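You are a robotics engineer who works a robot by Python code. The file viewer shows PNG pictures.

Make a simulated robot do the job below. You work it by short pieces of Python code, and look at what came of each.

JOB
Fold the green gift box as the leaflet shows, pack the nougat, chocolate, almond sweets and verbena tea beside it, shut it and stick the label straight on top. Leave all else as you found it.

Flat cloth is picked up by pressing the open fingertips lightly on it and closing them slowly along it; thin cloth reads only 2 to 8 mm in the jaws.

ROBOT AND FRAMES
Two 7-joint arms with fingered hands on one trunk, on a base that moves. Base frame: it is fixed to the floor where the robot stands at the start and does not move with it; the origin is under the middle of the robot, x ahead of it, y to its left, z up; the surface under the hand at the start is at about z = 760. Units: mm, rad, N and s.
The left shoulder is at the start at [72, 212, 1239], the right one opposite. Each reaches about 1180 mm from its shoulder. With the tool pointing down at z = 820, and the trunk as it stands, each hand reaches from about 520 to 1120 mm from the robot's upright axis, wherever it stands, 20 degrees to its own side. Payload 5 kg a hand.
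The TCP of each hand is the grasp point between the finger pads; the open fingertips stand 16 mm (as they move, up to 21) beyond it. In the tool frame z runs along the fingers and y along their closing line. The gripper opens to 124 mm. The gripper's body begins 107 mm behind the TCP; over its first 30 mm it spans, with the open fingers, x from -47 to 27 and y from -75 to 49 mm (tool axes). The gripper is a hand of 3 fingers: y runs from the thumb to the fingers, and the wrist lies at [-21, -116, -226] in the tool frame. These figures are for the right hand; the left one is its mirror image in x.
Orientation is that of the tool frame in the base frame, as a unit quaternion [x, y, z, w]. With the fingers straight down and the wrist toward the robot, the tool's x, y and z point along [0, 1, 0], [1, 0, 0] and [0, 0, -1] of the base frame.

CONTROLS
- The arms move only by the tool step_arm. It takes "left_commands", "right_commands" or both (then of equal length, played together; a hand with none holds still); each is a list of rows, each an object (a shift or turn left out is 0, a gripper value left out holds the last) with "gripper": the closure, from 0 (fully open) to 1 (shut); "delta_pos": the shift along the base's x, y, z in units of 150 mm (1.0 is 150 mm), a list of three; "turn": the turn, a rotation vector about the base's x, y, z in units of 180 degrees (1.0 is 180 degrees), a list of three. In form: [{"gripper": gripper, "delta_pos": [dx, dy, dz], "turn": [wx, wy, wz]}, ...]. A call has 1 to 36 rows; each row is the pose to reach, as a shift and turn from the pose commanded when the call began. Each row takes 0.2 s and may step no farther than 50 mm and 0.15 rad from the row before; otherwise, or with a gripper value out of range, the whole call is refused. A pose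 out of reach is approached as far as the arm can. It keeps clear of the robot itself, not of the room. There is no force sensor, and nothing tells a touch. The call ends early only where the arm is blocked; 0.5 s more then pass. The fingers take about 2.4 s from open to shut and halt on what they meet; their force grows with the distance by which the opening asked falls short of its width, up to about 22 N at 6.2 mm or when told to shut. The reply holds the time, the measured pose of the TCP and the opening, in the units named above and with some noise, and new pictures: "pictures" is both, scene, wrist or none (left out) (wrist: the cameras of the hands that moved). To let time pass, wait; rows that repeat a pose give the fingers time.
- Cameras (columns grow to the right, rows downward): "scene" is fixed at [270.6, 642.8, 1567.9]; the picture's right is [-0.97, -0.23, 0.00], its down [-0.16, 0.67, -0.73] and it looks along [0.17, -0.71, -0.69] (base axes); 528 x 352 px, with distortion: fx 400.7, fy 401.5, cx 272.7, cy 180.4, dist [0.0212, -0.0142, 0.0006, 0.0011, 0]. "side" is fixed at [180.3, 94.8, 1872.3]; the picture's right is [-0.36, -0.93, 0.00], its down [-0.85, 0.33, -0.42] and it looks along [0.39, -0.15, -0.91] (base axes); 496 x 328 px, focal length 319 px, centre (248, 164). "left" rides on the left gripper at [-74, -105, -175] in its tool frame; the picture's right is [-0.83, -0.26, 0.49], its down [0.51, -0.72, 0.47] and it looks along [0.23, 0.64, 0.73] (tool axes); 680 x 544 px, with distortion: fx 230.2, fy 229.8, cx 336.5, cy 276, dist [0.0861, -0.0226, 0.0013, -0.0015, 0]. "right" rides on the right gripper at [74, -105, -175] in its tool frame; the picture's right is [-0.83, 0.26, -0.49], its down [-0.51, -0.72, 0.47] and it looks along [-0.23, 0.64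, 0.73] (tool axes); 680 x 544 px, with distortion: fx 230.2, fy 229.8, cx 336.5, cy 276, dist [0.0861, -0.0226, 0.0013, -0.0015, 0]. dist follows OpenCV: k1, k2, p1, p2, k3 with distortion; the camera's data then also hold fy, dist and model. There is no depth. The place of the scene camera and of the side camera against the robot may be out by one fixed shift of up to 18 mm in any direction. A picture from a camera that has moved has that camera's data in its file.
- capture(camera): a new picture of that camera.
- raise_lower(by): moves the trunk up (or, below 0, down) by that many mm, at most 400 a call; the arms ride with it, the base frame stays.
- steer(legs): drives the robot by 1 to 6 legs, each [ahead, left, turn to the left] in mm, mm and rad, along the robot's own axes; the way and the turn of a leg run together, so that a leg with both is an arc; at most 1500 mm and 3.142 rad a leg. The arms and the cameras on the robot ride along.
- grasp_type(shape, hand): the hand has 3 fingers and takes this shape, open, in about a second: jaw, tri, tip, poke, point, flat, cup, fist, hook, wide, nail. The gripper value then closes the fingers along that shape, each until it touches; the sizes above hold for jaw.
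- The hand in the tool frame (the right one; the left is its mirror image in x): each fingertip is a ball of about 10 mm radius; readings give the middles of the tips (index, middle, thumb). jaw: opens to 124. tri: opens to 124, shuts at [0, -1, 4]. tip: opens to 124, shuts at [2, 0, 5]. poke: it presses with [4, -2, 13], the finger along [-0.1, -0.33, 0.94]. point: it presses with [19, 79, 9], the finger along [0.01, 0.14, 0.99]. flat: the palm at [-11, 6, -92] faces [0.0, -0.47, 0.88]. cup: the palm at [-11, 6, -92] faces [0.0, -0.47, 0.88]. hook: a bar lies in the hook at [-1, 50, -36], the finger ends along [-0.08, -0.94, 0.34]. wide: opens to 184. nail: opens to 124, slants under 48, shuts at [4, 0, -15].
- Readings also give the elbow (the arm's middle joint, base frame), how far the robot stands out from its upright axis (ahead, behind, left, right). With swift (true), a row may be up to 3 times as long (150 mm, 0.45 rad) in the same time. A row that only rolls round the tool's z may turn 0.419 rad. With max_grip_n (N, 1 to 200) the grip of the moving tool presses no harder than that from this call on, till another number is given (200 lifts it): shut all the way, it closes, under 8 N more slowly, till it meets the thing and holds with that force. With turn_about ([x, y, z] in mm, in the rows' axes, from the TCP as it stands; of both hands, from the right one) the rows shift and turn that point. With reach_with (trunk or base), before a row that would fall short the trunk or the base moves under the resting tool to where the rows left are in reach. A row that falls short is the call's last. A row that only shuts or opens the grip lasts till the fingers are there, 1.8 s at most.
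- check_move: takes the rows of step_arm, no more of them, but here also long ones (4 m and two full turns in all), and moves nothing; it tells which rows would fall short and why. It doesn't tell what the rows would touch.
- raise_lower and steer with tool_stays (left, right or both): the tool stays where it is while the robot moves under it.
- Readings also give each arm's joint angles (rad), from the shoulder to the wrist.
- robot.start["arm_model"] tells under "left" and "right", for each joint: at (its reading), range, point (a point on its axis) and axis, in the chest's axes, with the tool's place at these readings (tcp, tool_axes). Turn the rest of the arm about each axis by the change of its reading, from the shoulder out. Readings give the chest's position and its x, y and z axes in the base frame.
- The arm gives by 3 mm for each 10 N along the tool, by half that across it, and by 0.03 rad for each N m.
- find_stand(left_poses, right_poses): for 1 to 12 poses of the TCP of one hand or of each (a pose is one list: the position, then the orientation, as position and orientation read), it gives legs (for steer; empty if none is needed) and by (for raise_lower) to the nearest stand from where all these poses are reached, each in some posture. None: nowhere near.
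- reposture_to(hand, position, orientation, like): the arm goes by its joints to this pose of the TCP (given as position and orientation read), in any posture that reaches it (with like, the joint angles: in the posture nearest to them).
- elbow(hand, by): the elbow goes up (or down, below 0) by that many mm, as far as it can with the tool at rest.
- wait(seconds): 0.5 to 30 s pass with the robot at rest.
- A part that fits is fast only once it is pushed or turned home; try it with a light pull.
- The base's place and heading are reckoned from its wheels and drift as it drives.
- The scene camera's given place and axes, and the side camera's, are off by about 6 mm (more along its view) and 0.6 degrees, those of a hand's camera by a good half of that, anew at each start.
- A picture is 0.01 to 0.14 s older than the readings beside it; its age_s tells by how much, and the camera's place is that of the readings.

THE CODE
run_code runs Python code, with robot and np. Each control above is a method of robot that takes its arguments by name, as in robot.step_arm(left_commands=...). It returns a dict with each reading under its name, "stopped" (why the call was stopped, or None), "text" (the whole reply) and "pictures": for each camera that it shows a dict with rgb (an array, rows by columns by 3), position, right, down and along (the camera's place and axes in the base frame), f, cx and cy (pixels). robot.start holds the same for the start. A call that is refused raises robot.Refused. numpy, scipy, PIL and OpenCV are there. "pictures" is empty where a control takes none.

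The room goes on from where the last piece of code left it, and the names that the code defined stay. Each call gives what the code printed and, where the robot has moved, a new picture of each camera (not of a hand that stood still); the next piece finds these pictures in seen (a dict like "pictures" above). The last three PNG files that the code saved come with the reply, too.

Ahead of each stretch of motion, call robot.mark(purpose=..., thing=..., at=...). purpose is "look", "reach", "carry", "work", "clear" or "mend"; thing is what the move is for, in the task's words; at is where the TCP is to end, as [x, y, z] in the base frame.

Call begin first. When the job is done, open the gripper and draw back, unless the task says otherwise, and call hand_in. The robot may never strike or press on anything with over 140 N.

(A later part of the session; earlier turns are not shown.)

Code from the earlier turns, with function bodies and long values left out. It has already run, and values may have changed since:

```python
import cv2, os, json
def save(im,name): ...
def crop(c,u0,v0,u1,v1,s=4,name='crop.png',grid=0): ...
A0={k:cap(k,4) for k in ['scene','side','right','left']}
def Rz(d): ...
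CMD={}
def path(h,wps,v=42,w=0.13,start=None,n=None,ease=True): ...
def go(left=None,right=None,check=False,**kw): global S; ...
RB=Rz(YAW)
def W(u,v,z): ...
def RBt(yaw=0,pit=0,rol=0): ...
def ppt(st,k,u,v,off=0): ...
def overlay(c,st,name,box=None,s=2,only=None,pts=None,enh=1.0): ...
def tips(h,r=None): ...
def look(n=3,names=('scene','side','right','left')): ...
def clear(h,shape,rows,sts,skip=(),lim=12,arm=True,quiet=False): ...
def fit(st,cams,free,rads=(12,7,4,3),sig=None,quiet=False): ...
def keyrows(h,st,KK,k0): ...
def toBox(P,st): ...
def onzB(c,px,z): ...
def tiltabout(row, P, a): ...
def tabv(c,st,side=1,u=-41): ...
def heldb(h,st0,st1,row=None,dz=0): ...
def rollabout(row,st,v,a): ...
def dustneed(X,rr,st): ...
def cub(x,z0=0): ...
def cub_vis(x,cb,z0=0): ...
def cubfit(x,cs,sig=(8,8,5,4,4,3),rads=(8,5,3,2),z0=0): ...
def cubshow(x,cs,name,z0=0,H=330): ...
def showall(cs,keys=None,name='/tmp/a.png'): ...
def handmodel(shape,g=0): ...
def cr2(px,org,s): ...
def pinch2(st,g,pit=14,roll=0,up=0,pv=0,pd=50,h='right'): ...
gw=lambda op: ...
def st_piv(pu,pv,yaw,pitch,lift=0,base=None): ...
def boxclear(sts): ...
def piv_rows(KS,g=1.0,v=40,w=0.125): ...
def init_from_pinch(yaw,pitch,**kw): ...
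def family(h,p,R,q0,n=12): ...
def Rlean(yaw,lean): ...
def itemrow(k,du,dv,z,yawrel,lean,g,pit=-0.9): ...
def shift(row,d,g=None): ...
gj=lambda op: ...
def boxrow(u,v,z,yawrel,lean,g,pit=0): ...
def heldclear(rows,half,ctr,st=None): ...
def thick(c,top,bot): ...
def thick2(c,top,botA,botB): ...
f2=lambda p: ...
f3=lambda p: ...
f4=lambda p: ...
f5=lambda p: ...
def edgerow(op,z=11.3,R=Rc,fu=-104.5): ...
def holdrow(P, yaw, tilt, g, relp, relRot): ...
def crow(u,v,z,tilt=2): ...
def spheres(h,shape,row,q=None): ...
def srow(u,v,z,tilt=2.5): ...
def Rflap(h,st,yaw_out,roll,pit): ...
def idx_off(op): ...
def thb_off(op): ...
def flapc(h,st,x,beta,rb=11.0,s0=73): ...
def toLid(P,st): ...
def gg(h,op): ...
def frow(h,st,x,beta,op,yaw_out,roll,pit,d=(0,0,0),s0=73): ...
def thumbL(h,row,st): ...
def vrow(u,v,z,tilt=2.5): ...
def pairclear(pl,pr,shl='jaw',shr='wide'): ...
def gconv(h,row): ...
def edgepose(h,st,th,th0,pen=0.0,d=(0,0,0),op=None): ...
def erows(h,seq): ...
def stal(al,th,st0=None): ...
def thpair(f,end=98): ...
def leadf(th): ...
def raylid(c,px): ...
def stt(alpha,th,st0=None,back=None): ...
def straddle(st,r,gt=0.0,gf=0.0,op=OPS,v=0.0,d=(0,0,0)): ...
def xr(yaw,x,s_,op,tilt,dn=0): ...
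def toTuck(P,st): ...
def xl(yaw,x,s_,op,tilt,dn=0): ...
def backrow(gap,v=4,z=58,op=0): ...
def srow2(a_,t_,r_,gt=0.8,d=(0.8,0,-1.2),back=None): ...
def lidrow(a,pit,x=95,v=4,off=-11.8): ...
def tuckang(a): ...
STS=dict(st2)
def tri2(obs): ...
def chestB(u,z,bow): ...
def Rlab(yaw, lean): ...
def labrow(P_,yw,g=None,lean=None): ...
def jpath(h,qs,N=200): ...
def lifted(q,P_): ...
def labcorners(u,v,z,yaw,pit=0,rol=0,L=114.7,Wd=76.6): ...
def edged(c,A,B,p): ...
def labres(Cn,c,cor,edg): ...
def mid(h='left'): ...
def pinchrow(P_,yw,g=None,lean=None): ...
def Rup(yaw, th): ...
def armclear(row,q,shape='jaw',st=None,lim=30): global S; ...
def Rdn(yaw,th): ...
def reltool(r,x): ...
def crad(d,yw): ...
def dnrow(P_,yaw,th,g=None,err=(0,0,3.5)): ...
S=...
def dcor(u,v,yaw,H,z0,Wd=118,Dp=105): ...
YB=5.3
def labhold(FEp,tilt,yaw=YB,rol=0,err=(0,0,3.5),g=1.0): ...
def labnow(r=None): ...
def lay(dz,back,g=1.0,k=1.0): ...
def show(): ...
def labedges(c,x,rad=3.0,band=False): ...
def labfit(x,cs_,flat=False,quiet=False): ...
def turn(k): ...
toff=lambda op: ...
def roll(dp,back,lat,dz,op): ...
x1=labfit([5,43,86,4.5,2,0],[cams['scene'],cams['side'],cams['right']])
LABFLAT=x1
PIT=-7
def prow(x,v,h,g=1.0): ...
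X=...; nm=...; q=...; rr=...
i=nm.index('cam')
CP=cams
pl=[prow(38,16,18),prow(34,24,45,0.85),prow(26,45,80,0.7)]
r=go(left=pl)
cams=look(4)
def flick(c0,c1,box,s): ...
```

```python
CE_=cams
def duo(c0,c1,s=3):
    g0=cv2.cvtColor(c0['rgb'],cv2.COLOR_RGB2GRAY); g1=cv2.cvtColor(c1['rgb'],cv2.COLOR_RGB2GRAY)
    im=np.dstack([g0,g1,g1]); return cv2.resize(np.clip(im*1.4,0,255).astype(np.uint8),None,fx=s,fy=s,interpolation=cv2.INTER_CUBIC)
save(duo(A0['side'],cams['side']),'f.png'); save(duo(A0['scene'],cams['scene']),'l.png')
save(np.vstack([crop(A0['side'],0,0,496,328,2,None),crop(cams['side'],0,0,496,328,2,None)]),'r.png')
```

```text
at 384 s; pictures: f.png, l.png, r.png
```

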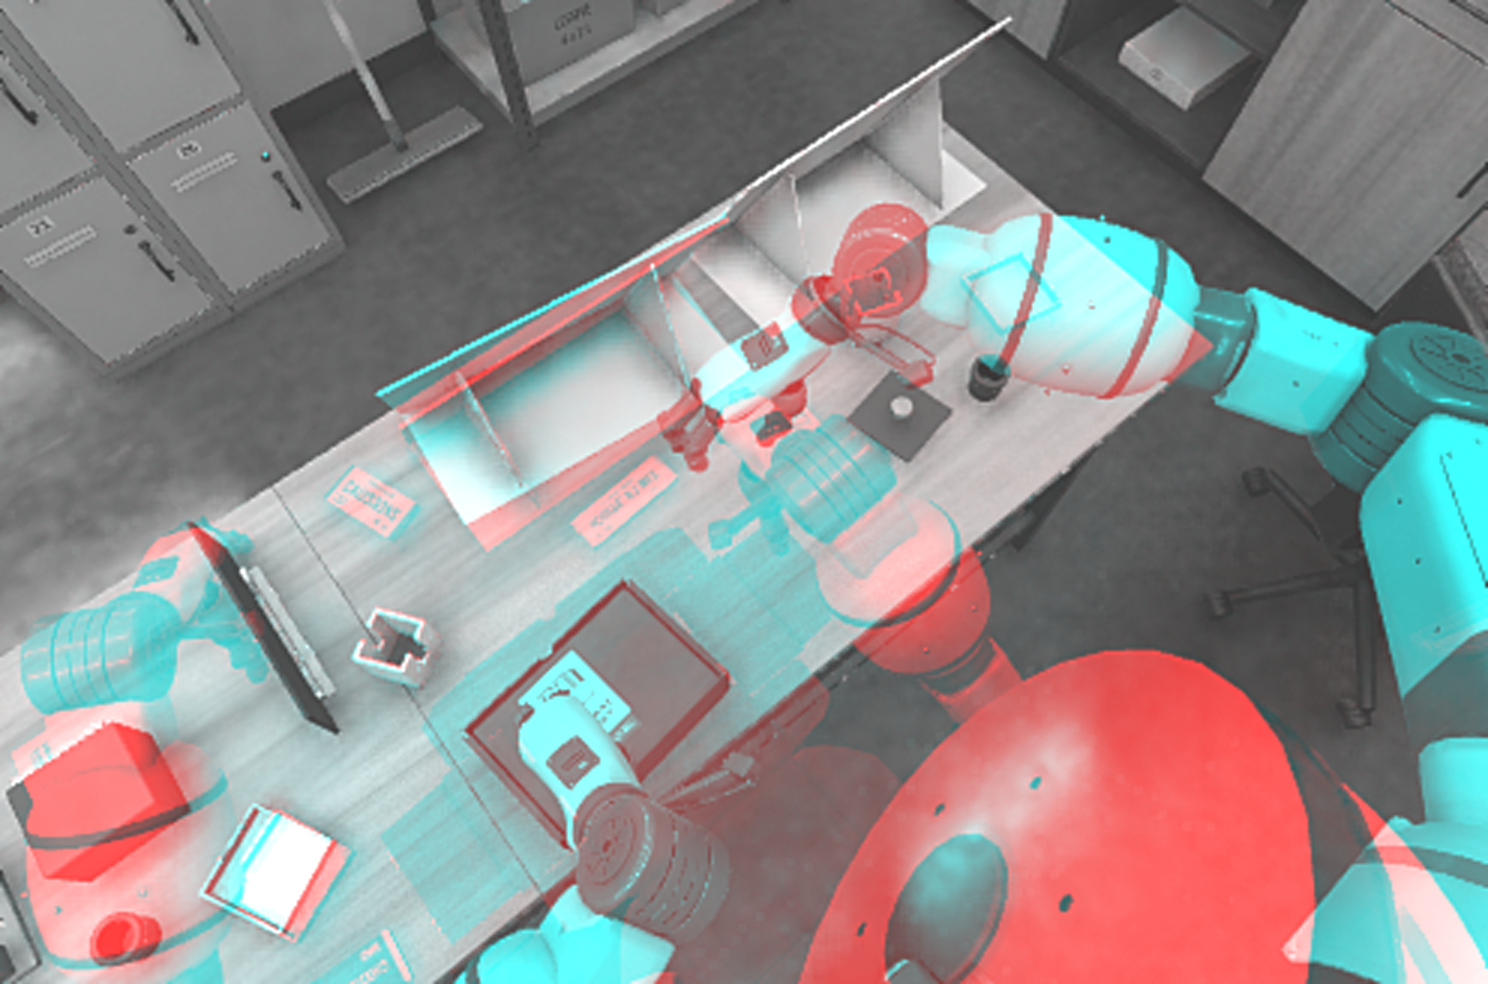

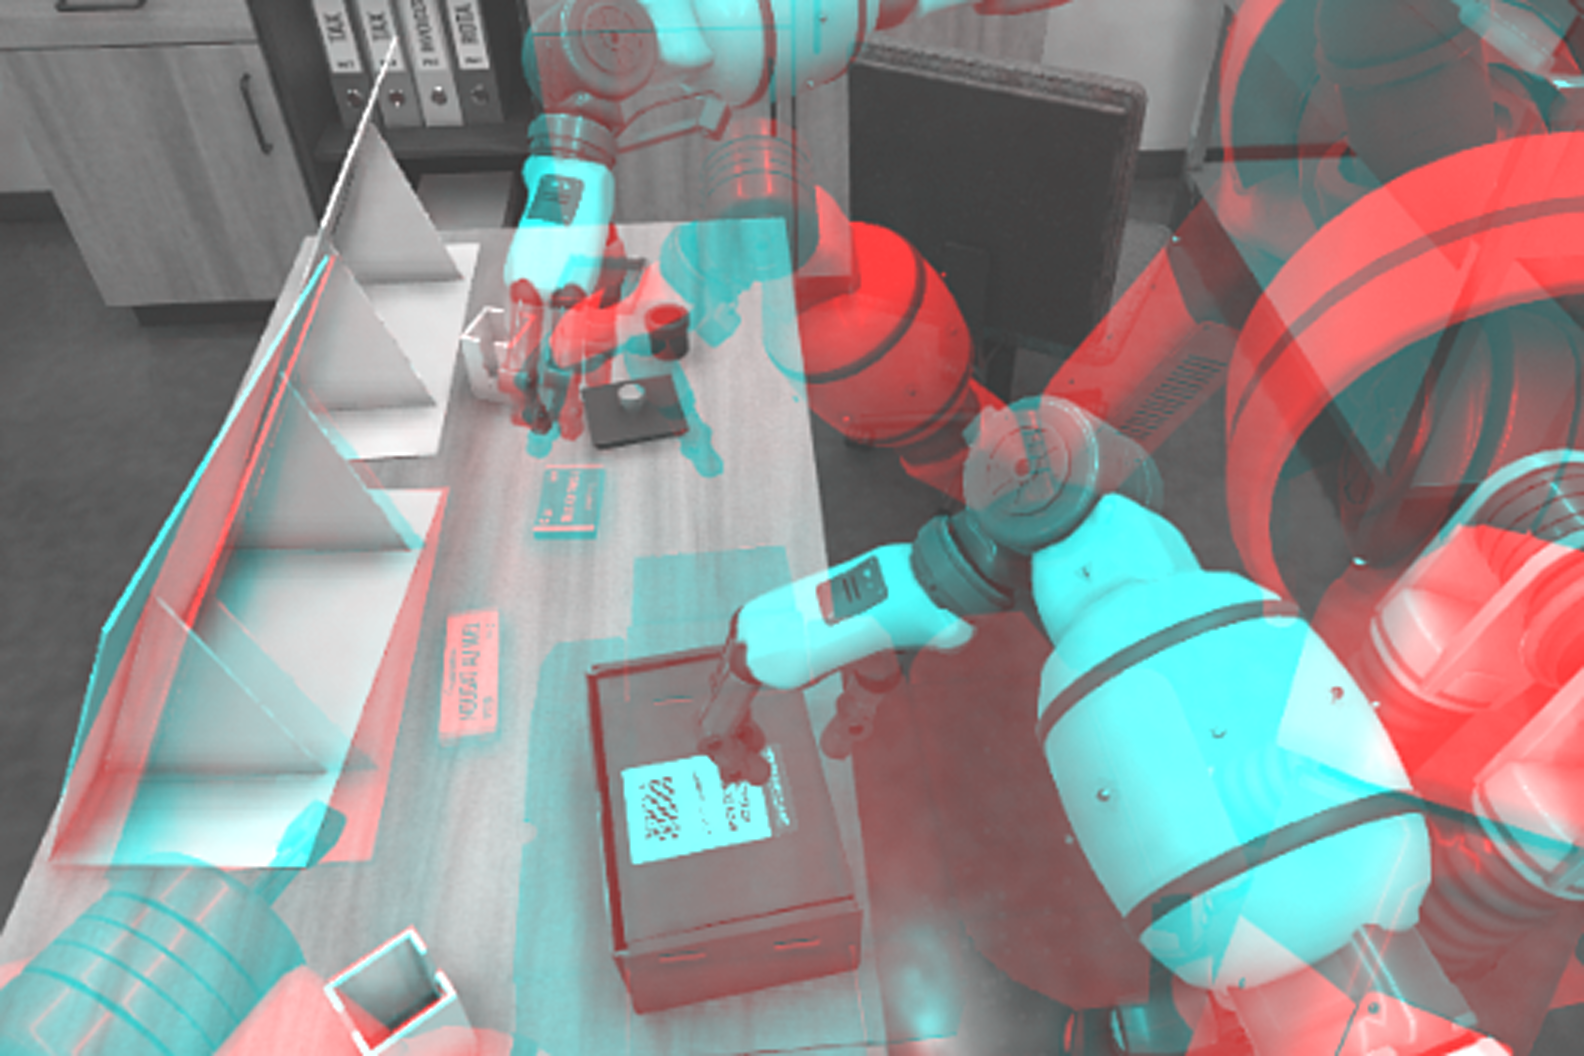

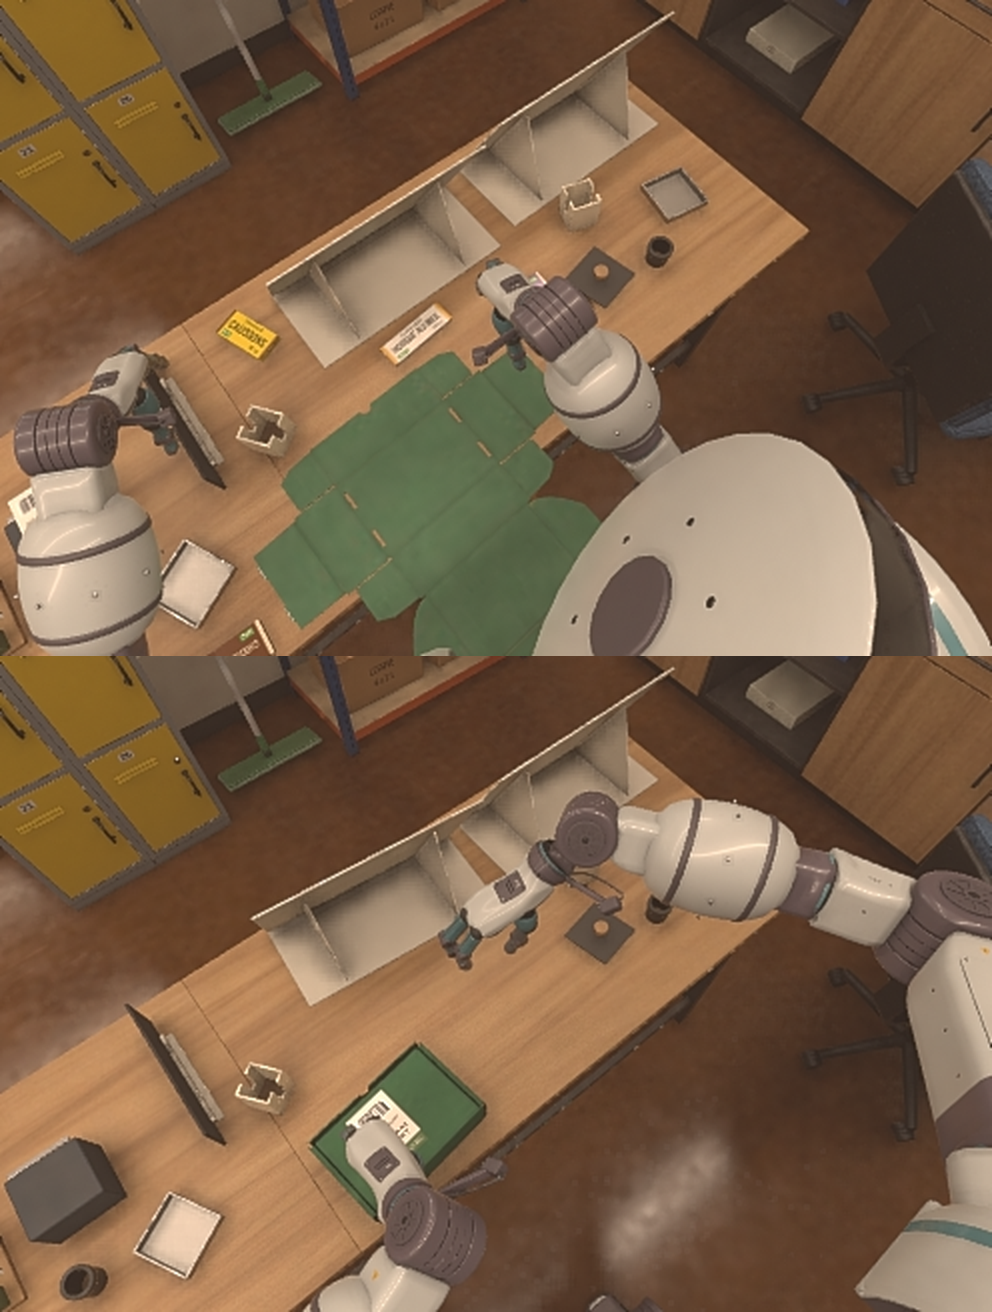

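```python
save(np.hstack([crop(cams['scene'],0,140,170,310,5,None,grid=20),crop(A0['scene'],0,140,170,310,5,None,grid=20)]),'f.png')
save(np.hstack([crop(cams['side'],115,85,255,195,6,None,grid=10),crop(A0['side'],115,85,255,195,6,None,grid=10)]),'l.png')
save(crop(cams['right'],340,380,620,544,5,None,grid=20),'r.png')
```

```text
at 384 s; pictures: f.png, l.png, r.png
```

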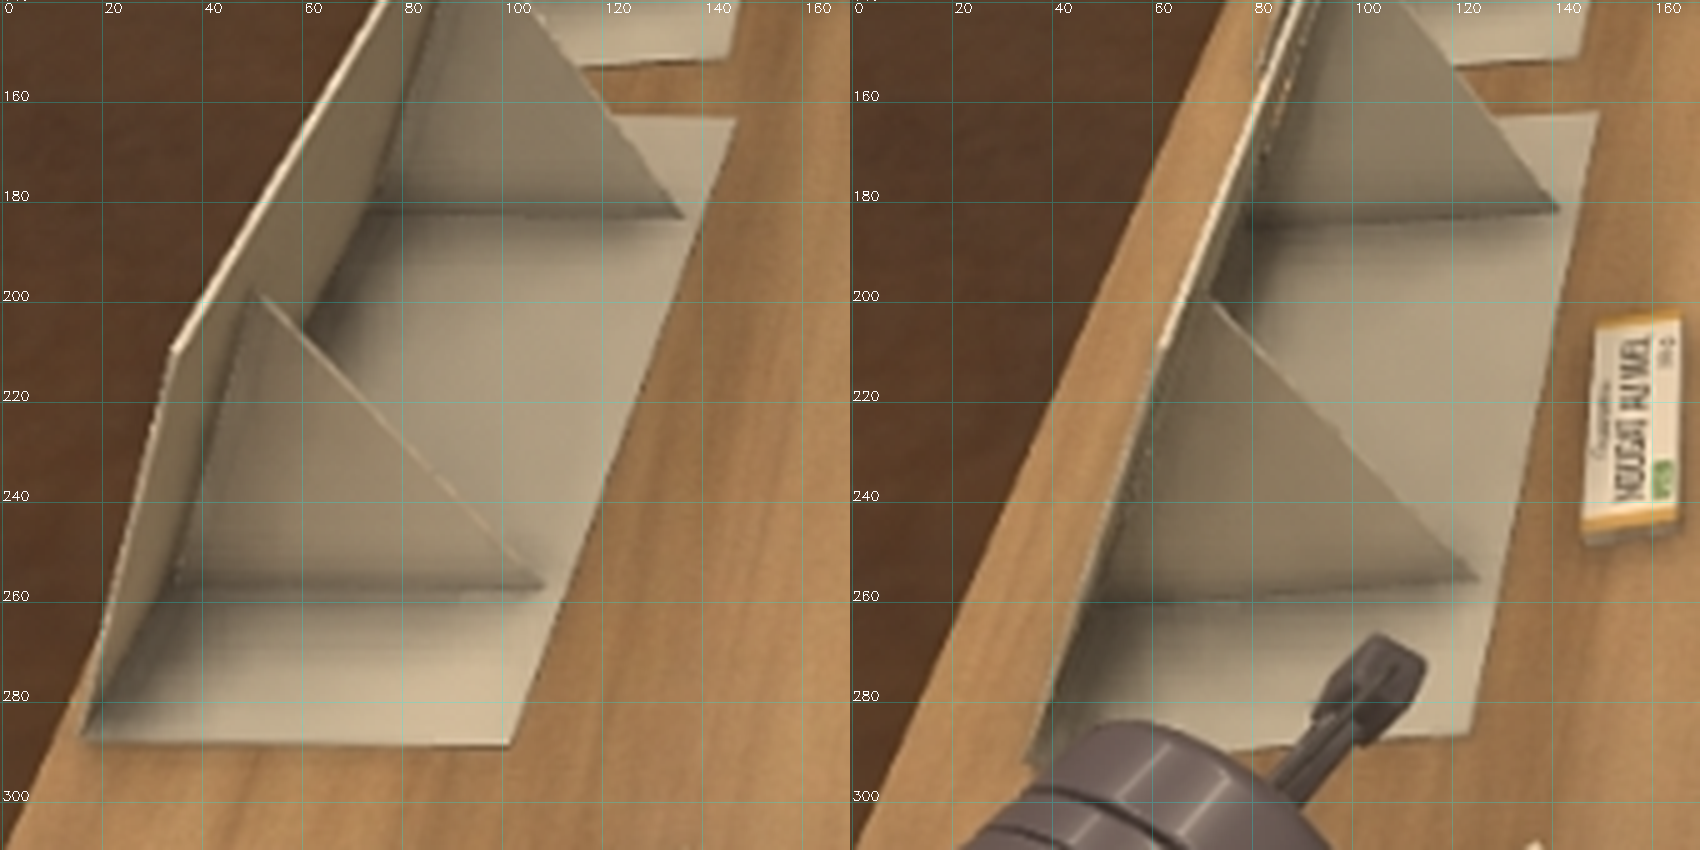

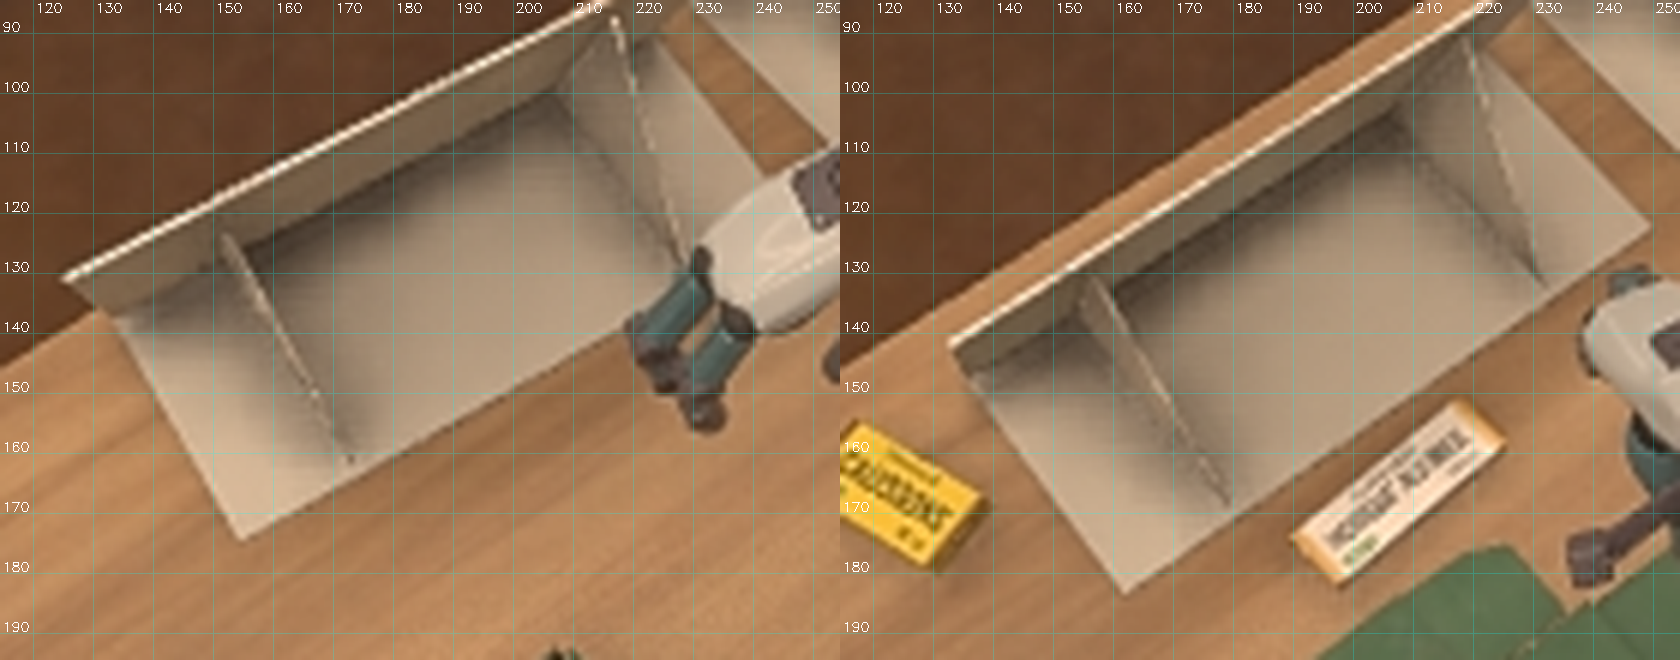

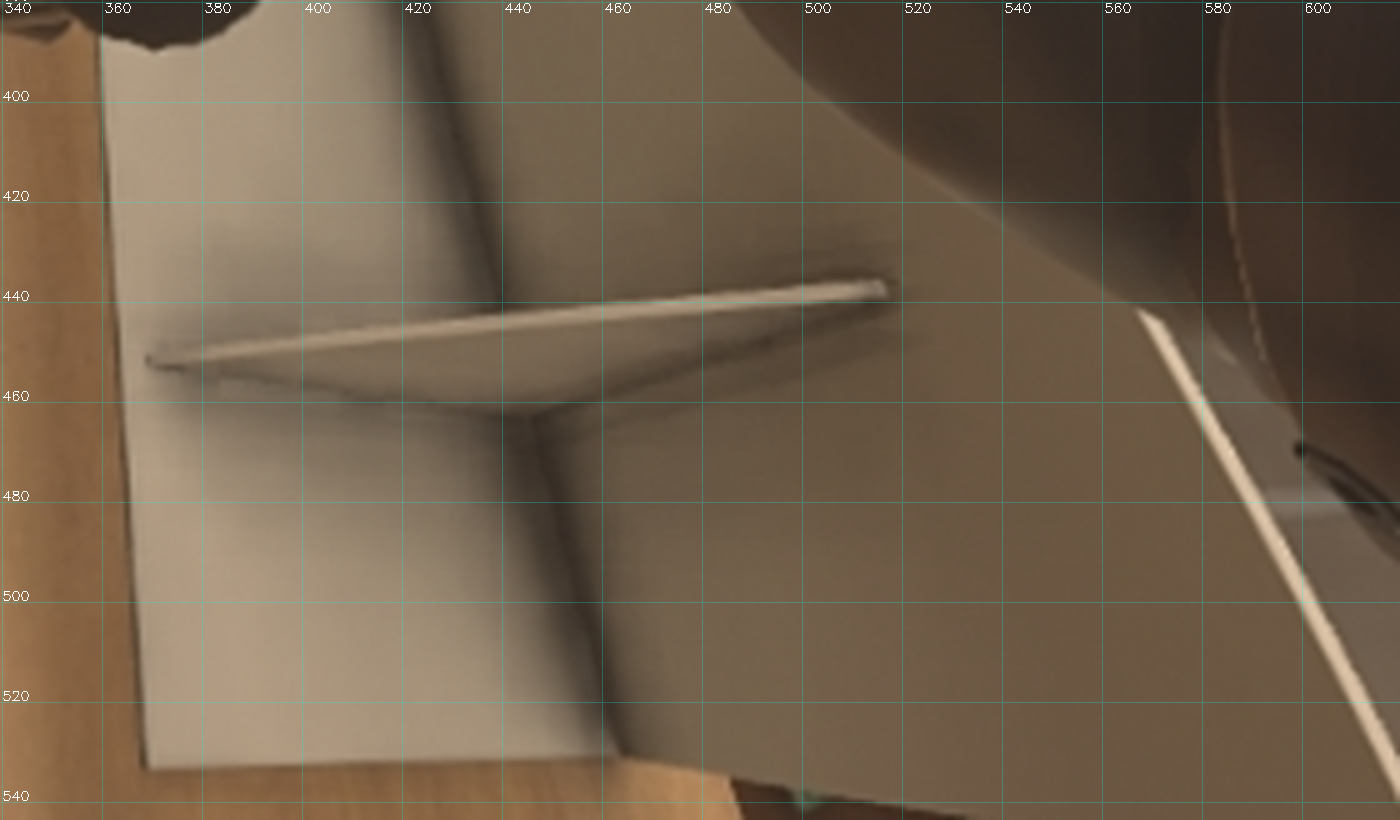

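```python
sc,sd=cams['scene'],cams['side']
now={'footL':((101.5,288.7),(154.7,174.5)),'gfoot':((108.5,257),(173.3,162)),'gapex':((50.5,198.3),(151.7,123)),'topL':((34.5,209.5),(125,131))}
old={'footL':((123.3,286.5),(162,183.5)),'gfoot':((125.5,255.3),(179.7,169)),'gapex':((71,198.5),(156.7,130.5)),'topL':((62,209),(132.5,142))}
G={}
for k in now:
    a,e=tri2([(sc,now[k][0]),(sd,now[k][1])]); b,e2=tri2([(A0['scene'],old[k][0]),(A0['side'],old[k][1])]); G[k]=(a,b); print(k,a.round(1),b.round(1),(b-a).round(1),np.abs(e).max().round(1))
print('footR',onzB(sc,(147,163.3),1),onzB(A0['scene'],(149.3,162),1))
print('board bottom L',onzB(sc,(15.8,287.3),1),onzB(A0['scene'],(35.3,292.5),1))
print('right gusset foot scene',onzB(sc,(136.5,183),2),'right cam',onzB(cams['right'],(368.5,451.7),2),'footR right cam',onzB(cams['right'],(368.5,533.3),1))
```

```text
footL [317.6  10.    0.2] [277.6   5.3   4.4] [-40.   -4.7   4.2] 0.3
gfoot [315.3 -73.5   2.6] [284.1 -79.8   6.3] [-31.2  -6.3   3.8] 0.2
gapex [374.6 -80.1 205.3] [343.7 -79.2 211.7] [-30.9   0.9   6.4] 0.8
topL [357.3   7.  265.9] [318.9   7.1 270.6] [-38.4   0.1   4.7] 0.1
footR [ 261.1 -408.7    1. ] [ 271.5 -434.5    1. ]
board bottom L [507.8 -16.4   1. ] [476.3  -5.9   1. ]
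right gusset foot scene [ 281.4 -324.8    2. ] right cam [ 278.9 -323.4    2. ] footR right cam [ 257.7 -405.8    1. ]
at 384 s; pictures: none, as the robot has not moved
```

```python
for k in now:
    a,e=tri2([(sc,now[k][0]),(sd,now[k][1])]); b,e2=tri2([(sc,old[k][0]),(sd,old[k][1])]); G[k]=(a,b); print(k,a.round(1),b.round(1),(b-a).round(1),np.abs(e2).max().round(1))
fR=(onzB(sc,(147,163.3),1),onzB(sc,(149.3,162),1)); print('footR',fR)
ya=[np.degrees(np.arctan2(-(G['footL'][i]-fR[i])[0],(G['footL'][i]-fR[i])[1])) for i in (0,1)]; print('yaw now, start',ya)
gf,ga=G['gfoot'][0],G['gapex'][0]
eE=Rz(ya[0])@[1,0,0]; nE=Rz(ya[0])@[0,1,0]
ed=(ga-gf)/np.linalg.norm(ga-gf); print('edge slope',np.degrees(np.arcsin(ed[2])))
PE=gf+ed*(70/ed[2])+eE*24; PE-=nE*((PE-(gf+ga)/2)@nE); print('pinch',PE)
dyaw=ya[1]-ya[0]
PE1=G['footL'][1]*[1,1,0]+Rz(dyaw)@((PE-G['footL'][0])*[1,1,0])+[0,0,PE[2]]; print('goal',PE1,dyaw)
LE=48
def erow(P_,yw,op,lean=LE):
    R=Rlab(yw,lean); return [W(*P_)-R@np.array([0,-1.5,4.]),R,gw(op) if op>0 else 1.0]
zE=(RB.T@Rlab(ya[0],LE))[:,2]
wr=[erow(PE-zE*95+[0,-25,25],ya[0]-3,50,40),erow(PE-zE*55,ya[0],50),erow(PE,ya[0],50)]
pr=path('right',wr,v=35,w=0.12)
wl=[[W(-50,190,225),RBt(2,-14),0.35],[W(-40,330,260),RBt(0,-20),0.0]]
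pl=path('left',wl,v=38); print(len(pr),len(pl))
clear('right','wide',pr,STS,skip=[('*','easel')],lim=40); clear('left','jaw',pl,STS,lim=40); pairclear(pl,pr)
# distance of the hand from the leaning board
bb=np.array([507.8,-16.4,1.]); tp=G['topL'][0]; nb=np.cross(tp-bb,nE); nb/=np.linalg.norm(nb); nb*=-np.sign(nb[0])
q=np.array(S['right_joint angles']); mn=[]
for row in pr:
    nm,X,rr,q=spheres('right','wide',row,q); d=(X-bb)@nb-rr; d[X[:,2]-rr>270]=999; mn.append((round(d.min()),nm[d.argmin()]))
print(mn,q.round(2))
r=go(left=pl,right=pr+[erow(PE1,ya[1],50)],check=True)
```

```text
footL [317.6  10.    0.2] [270.1   9.8  -0.5] [-47.4  -0.1  -0.7] 0.2
gfoot [315.3 -73.5   2.6] [276.4 -75.    0.6] [-38.9  -1.5  -1.9] 0.3
gapex [374.6 -80.1 205.3] [334.7 -75.5 205.4] [-39.9   4.6   0.1] 0.3
topL [357.3   7.  265.9] [310.1  10.4 264.6] [-47.3   3.4  -1.2] 0.2
footR (array([ 261.1, -408.7,    1. ]), array([ 254.8, -413.9,    1. ]))
yaw now, start [np.float64(-7.682635675325196), np.float64(-2.0642213904429294)]
edge slope 73.59210821087716
pinch [359.6 -78.8  72.6]
goal [320.7 -74.4  72.6] 5.618414284882267
12 9
right []
left []
pair (259, 0, 'index', 'index') [ 0.7  1.5 -0.9  2.4  0.2 -0.9  1.4] [ 1.2  0.4 -1.3  1.1  1.2 -0.3 -1.3]
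[(152, 'middle'), (130, 'middle'), (114, 'middle'), (99, 'middle'), (90, 'middle'), (85, 'middle'), (78, 'mtip'), (71, 'mtip'), (73, 'mtip'), (76, 'mtip'), (67, 'mtip'), (59, 'mtip')] [ 1.2  0.4 -1.3  1.1  1.2 -0.3 -1.3]
every row is in reach
left fingertips at the last pose, as now bent (base frame): [[333.0, 435.0, 1029.0], [325.0, 459.0, 1029.0], [280.0, 425.0, 1010.0]]
right fingertips at the last pose, as now bent (base frame): [[763.0, 212.0, 825.0], [779.0, 217.0, 844.0], [790.0, 140.0, 834.0]]
at 384 s; pictures: scene, side
```

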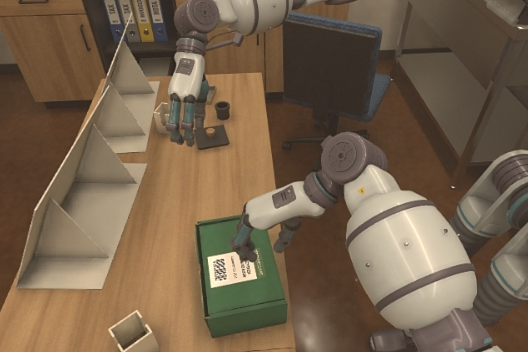

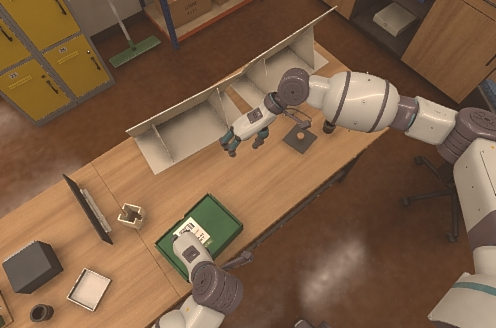

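```python
wl=[[W(-20,190,230),RBt(2,-14),0.35],[W(20,330,270),RBt(0,-20),0.0]]
pl=path('left',wl,n=len(pr))
robot.mark(purpose='mend',thing='easel pushed out of place earlier',at=pr[-1][0].tolist())
r=go(left=pl,right=pr)
print(tips('right').round(1),[round(float((t-PE)@nE),1) for t in tips('right')])
cams=look(2)
save(overlay(cams['right'],None,None,box=(160,120,560,480),s=3,pts=[gf,ga,PE,gf+ed*70]+list(tips('right'))),'r.png')
```

```text
left at [362.3, 455.0, 1034.1] err [ 1.3 -0.3  4.1] rot err 0.008 open 115.5 q [0.778, 1.353, -0.901, 2.297, 0.284, -0.958, 1.267]
right at [814.1, 185.6, 834.6] err [-1.7 -1.  -0.6] rot err 0.007 open 50.6 q [1.164, 0.429, -1.236, 1.063, 1.208, -0.358, -1.244]
[[ 357.9  -43.2   64.6]
 [ 374.1  -45.1   84.1]
 [ 353.  -114.4   72.7]] [35.1, 35.4, -36.1]
at 389 s; pictures: scene, right, left, side, r.png
```

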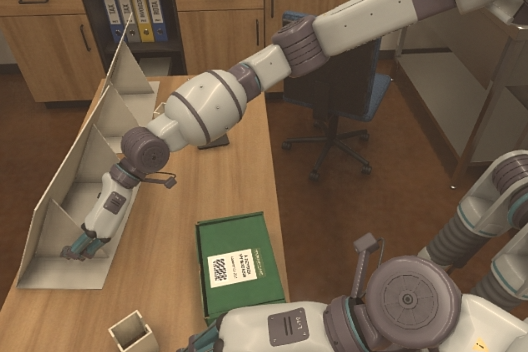

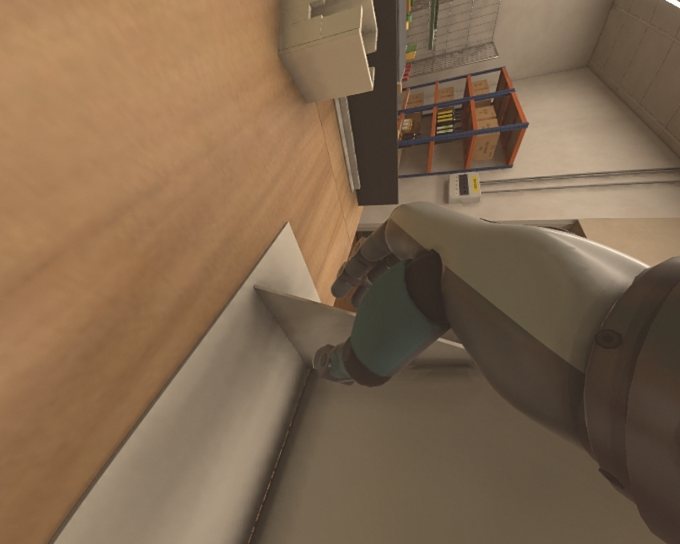

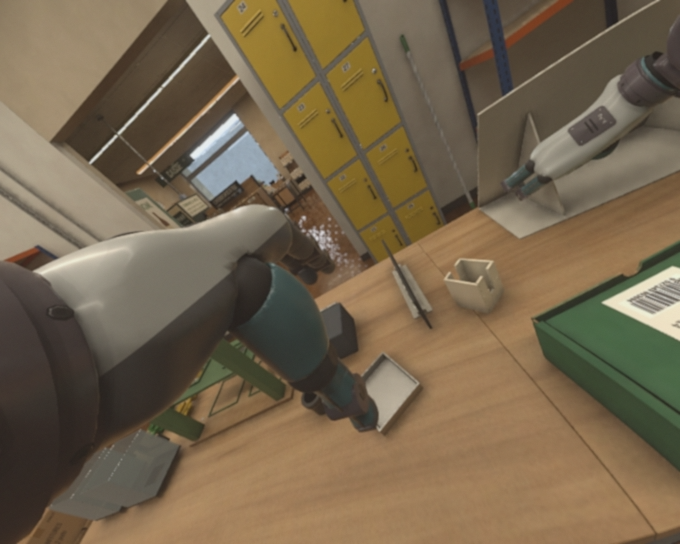

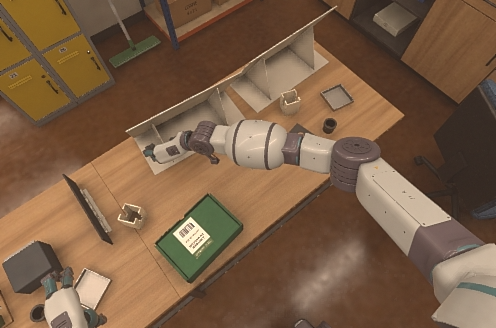

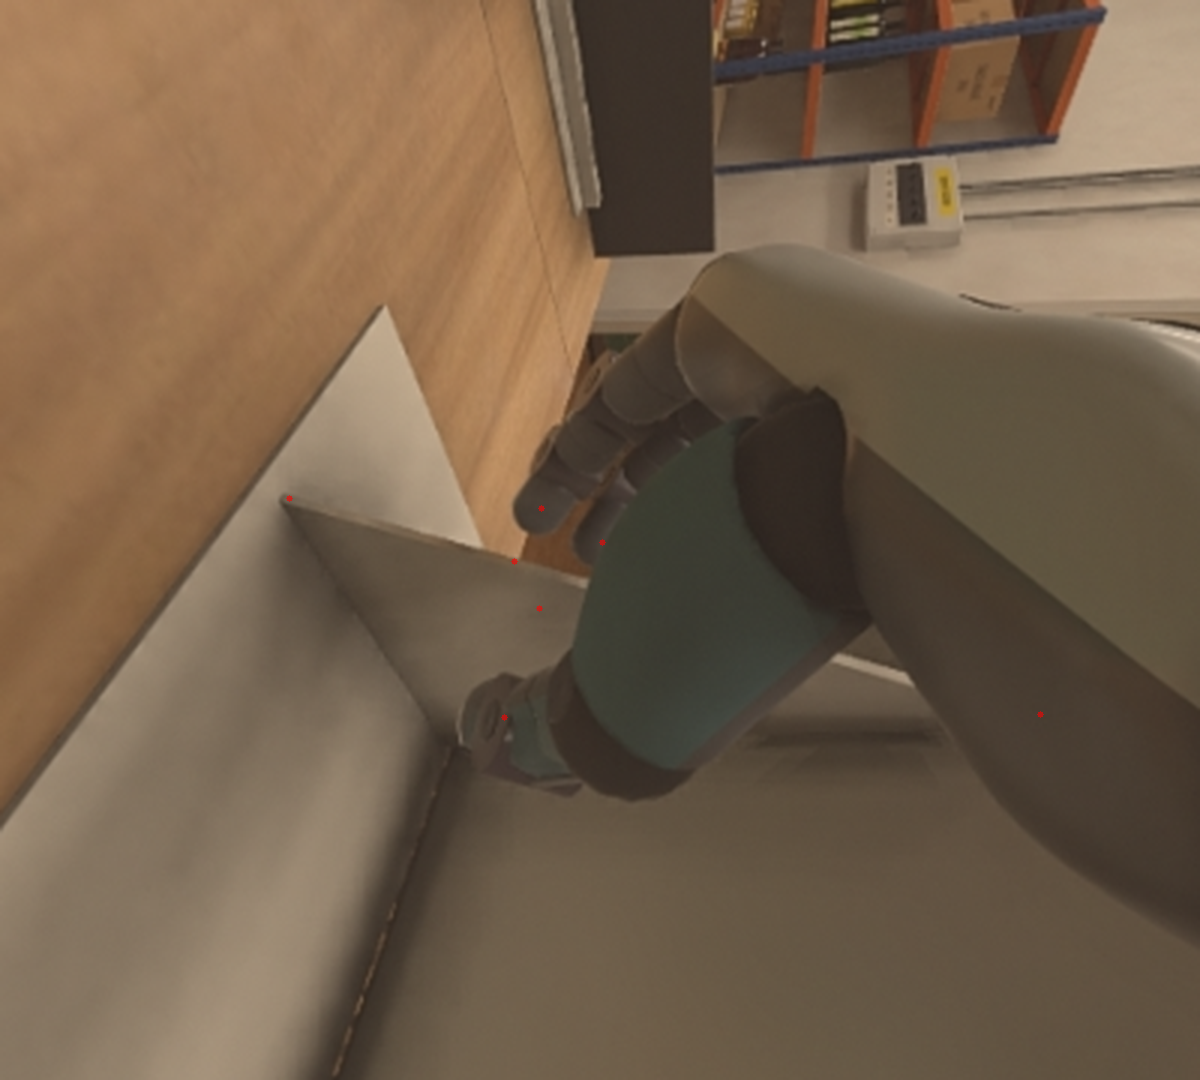

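```python
robot.mark(purpose='mend',thing='easel pushed out of place earlier',at=W(*PE1).tolist())
r=go(right=[erow(PE,ya[0],0)],max_grip_n=18)
print(S['right_fingertips'])
if not r['stopped']:
    pr=[erow(PE+(PE1-PE)*k,ya[0]+dyaw*k,0) for k in (0.1,0.28,0.5,0.72,0.9,1.0)]
    r=go(right=pr)
cams=look(3)
save(np.hstack([duo(A0['scene'],cams['scene'])[200:950,:600],duo(A0['side'],cams['side'])[:750,300:1100]]),'f.png')
```

```text
right at [815.1, 186.0, 834.4] err [-0.7 -0.6 -0.8] rot err 0.007 open 0.2 q [1.162, 0.429, -1.236, 1.061, 1.208, -0.356, -1.244]
[[8.3, 5.7, 4.4], [-16.7, 7.9, 4.4], [0.2, -11.6, 4.1]]
right at [775.9, 175.2, 834.4] err [-1.7 -2.  -0.8] rot err 0.005 open 0.2 q [1.148, 0.506, -1.272, 1.189, 1.312, -0.354, -1.349]
at 397 s; pictures: scene, right, side, f.png
```

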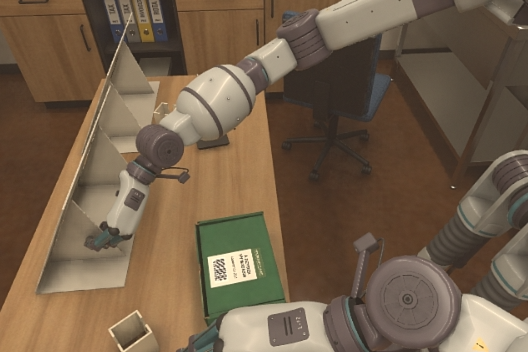

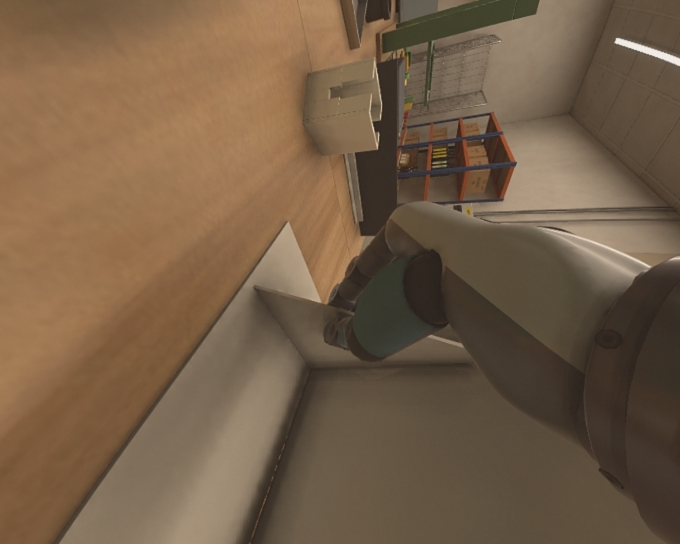

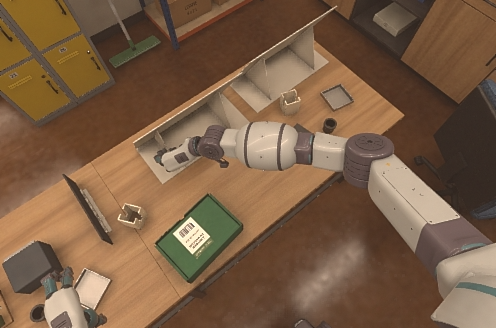

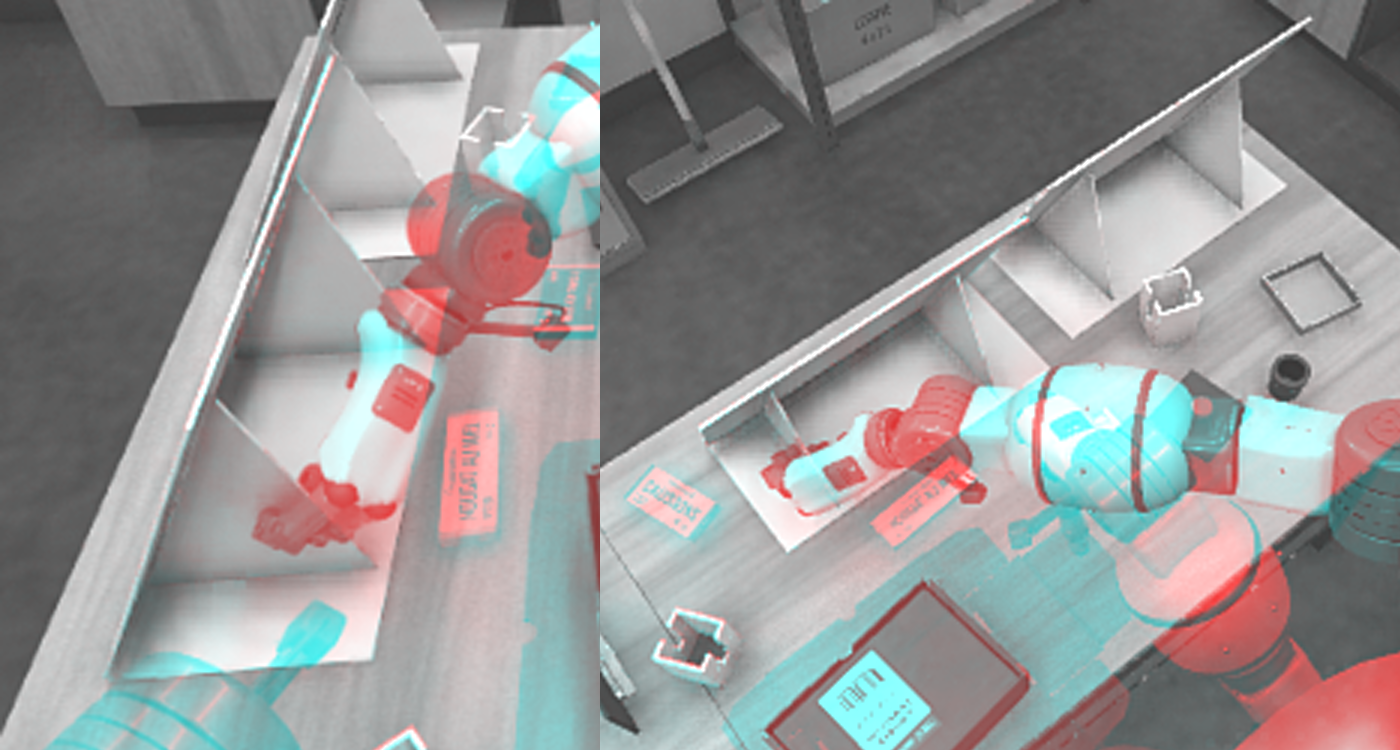

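```python
zE=(RB.T@Rlab(ya[1],LE))[:,2]
end=[W(70,-250,250),RBt(65,-15),0.0]
robot.mark(purpose='clear',thing='easel',at=end[0].tolist())
r=go(right=[erow(PE1,ya[1],45)],max_grip_n=200)
print(S['right_opening'],S['right_fingertips'])
if S['right_opening']>25:
    pr=path('right',[erow(PE1-zE*60,ya[1],70),erow(PE1-zE*130+[0,-25,15],ya[1]-4,110,40),end],v=38,w=0.12)
    clear('right','wide',pr,STS,skip=[('*','easel')],lim=40)
    r=go(right=pr)
cams=look(6)
save(duo(A0['side'],cams['side']),'f.png')
save(np.hstack([crop(cams['scene'],185,195,315,345,6,None),crop(cams['side'],145,185,255,295,900/110,None)[:900]]),'l.png')
x2=labfit(LABFLAT,[cams['scene'],cams['side']],flat=True)
st3=fit(STS,[cams['scene'],cams['side'],cams['right'],cams['left']],['u','v','yaw','back','lid','front','sideL','sideR'],rads=(4,3),sig={'lid':1.5})
```

```text
right at [775.8, 175.3, 834.3] err [-1.8 -1.9 -0.9] rot err 0.007 open 43.6 q [1.148, 0.506, -1.272, 1.189, 1.312, -0.356, -1.349]
43.6 [[8.4, 31.7, 5.6], [-16.4, 32.3, 5.5], [0.4, -32.6, 4.1]]
right []
right at [604.5, -72.9, 1008.6] err [-0.   0.5 -1.4] rot err 0.004 open 105.2 q [1.004, 1.1, -0.935, 1.794, 1.834, -0.836, -0.787]
[36, 36] rms 0.34 [12.6 43.8 84.3  5.6  0.4  0.1] [1.1 1.2 0.2 0.3 0.2 0.3] [ 0.9  0.   0.4  0.5 -0.3]
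corners in lid [[141.6, -20.2, -1.4], [141.2, 55.8, -1.5], [27.2, 55.2, -1.8], [27.6, -20.8, -1.6]]
[133, 216, 138, 37] rms 0.93 {'u': '6.4(0.2)', 'v': '24.2(0.2)', 'yaw': '5.7(0.1)', 'back': '91.5(0.2)', 'lid': '89.3(0.3)', 'front': '87.5(0.4)', 'sideL': '88.3(0.3)', 'sideR': '88.1(0.3)'}
at 407 s; pictures: scene, right, side, f.png, l.png
```

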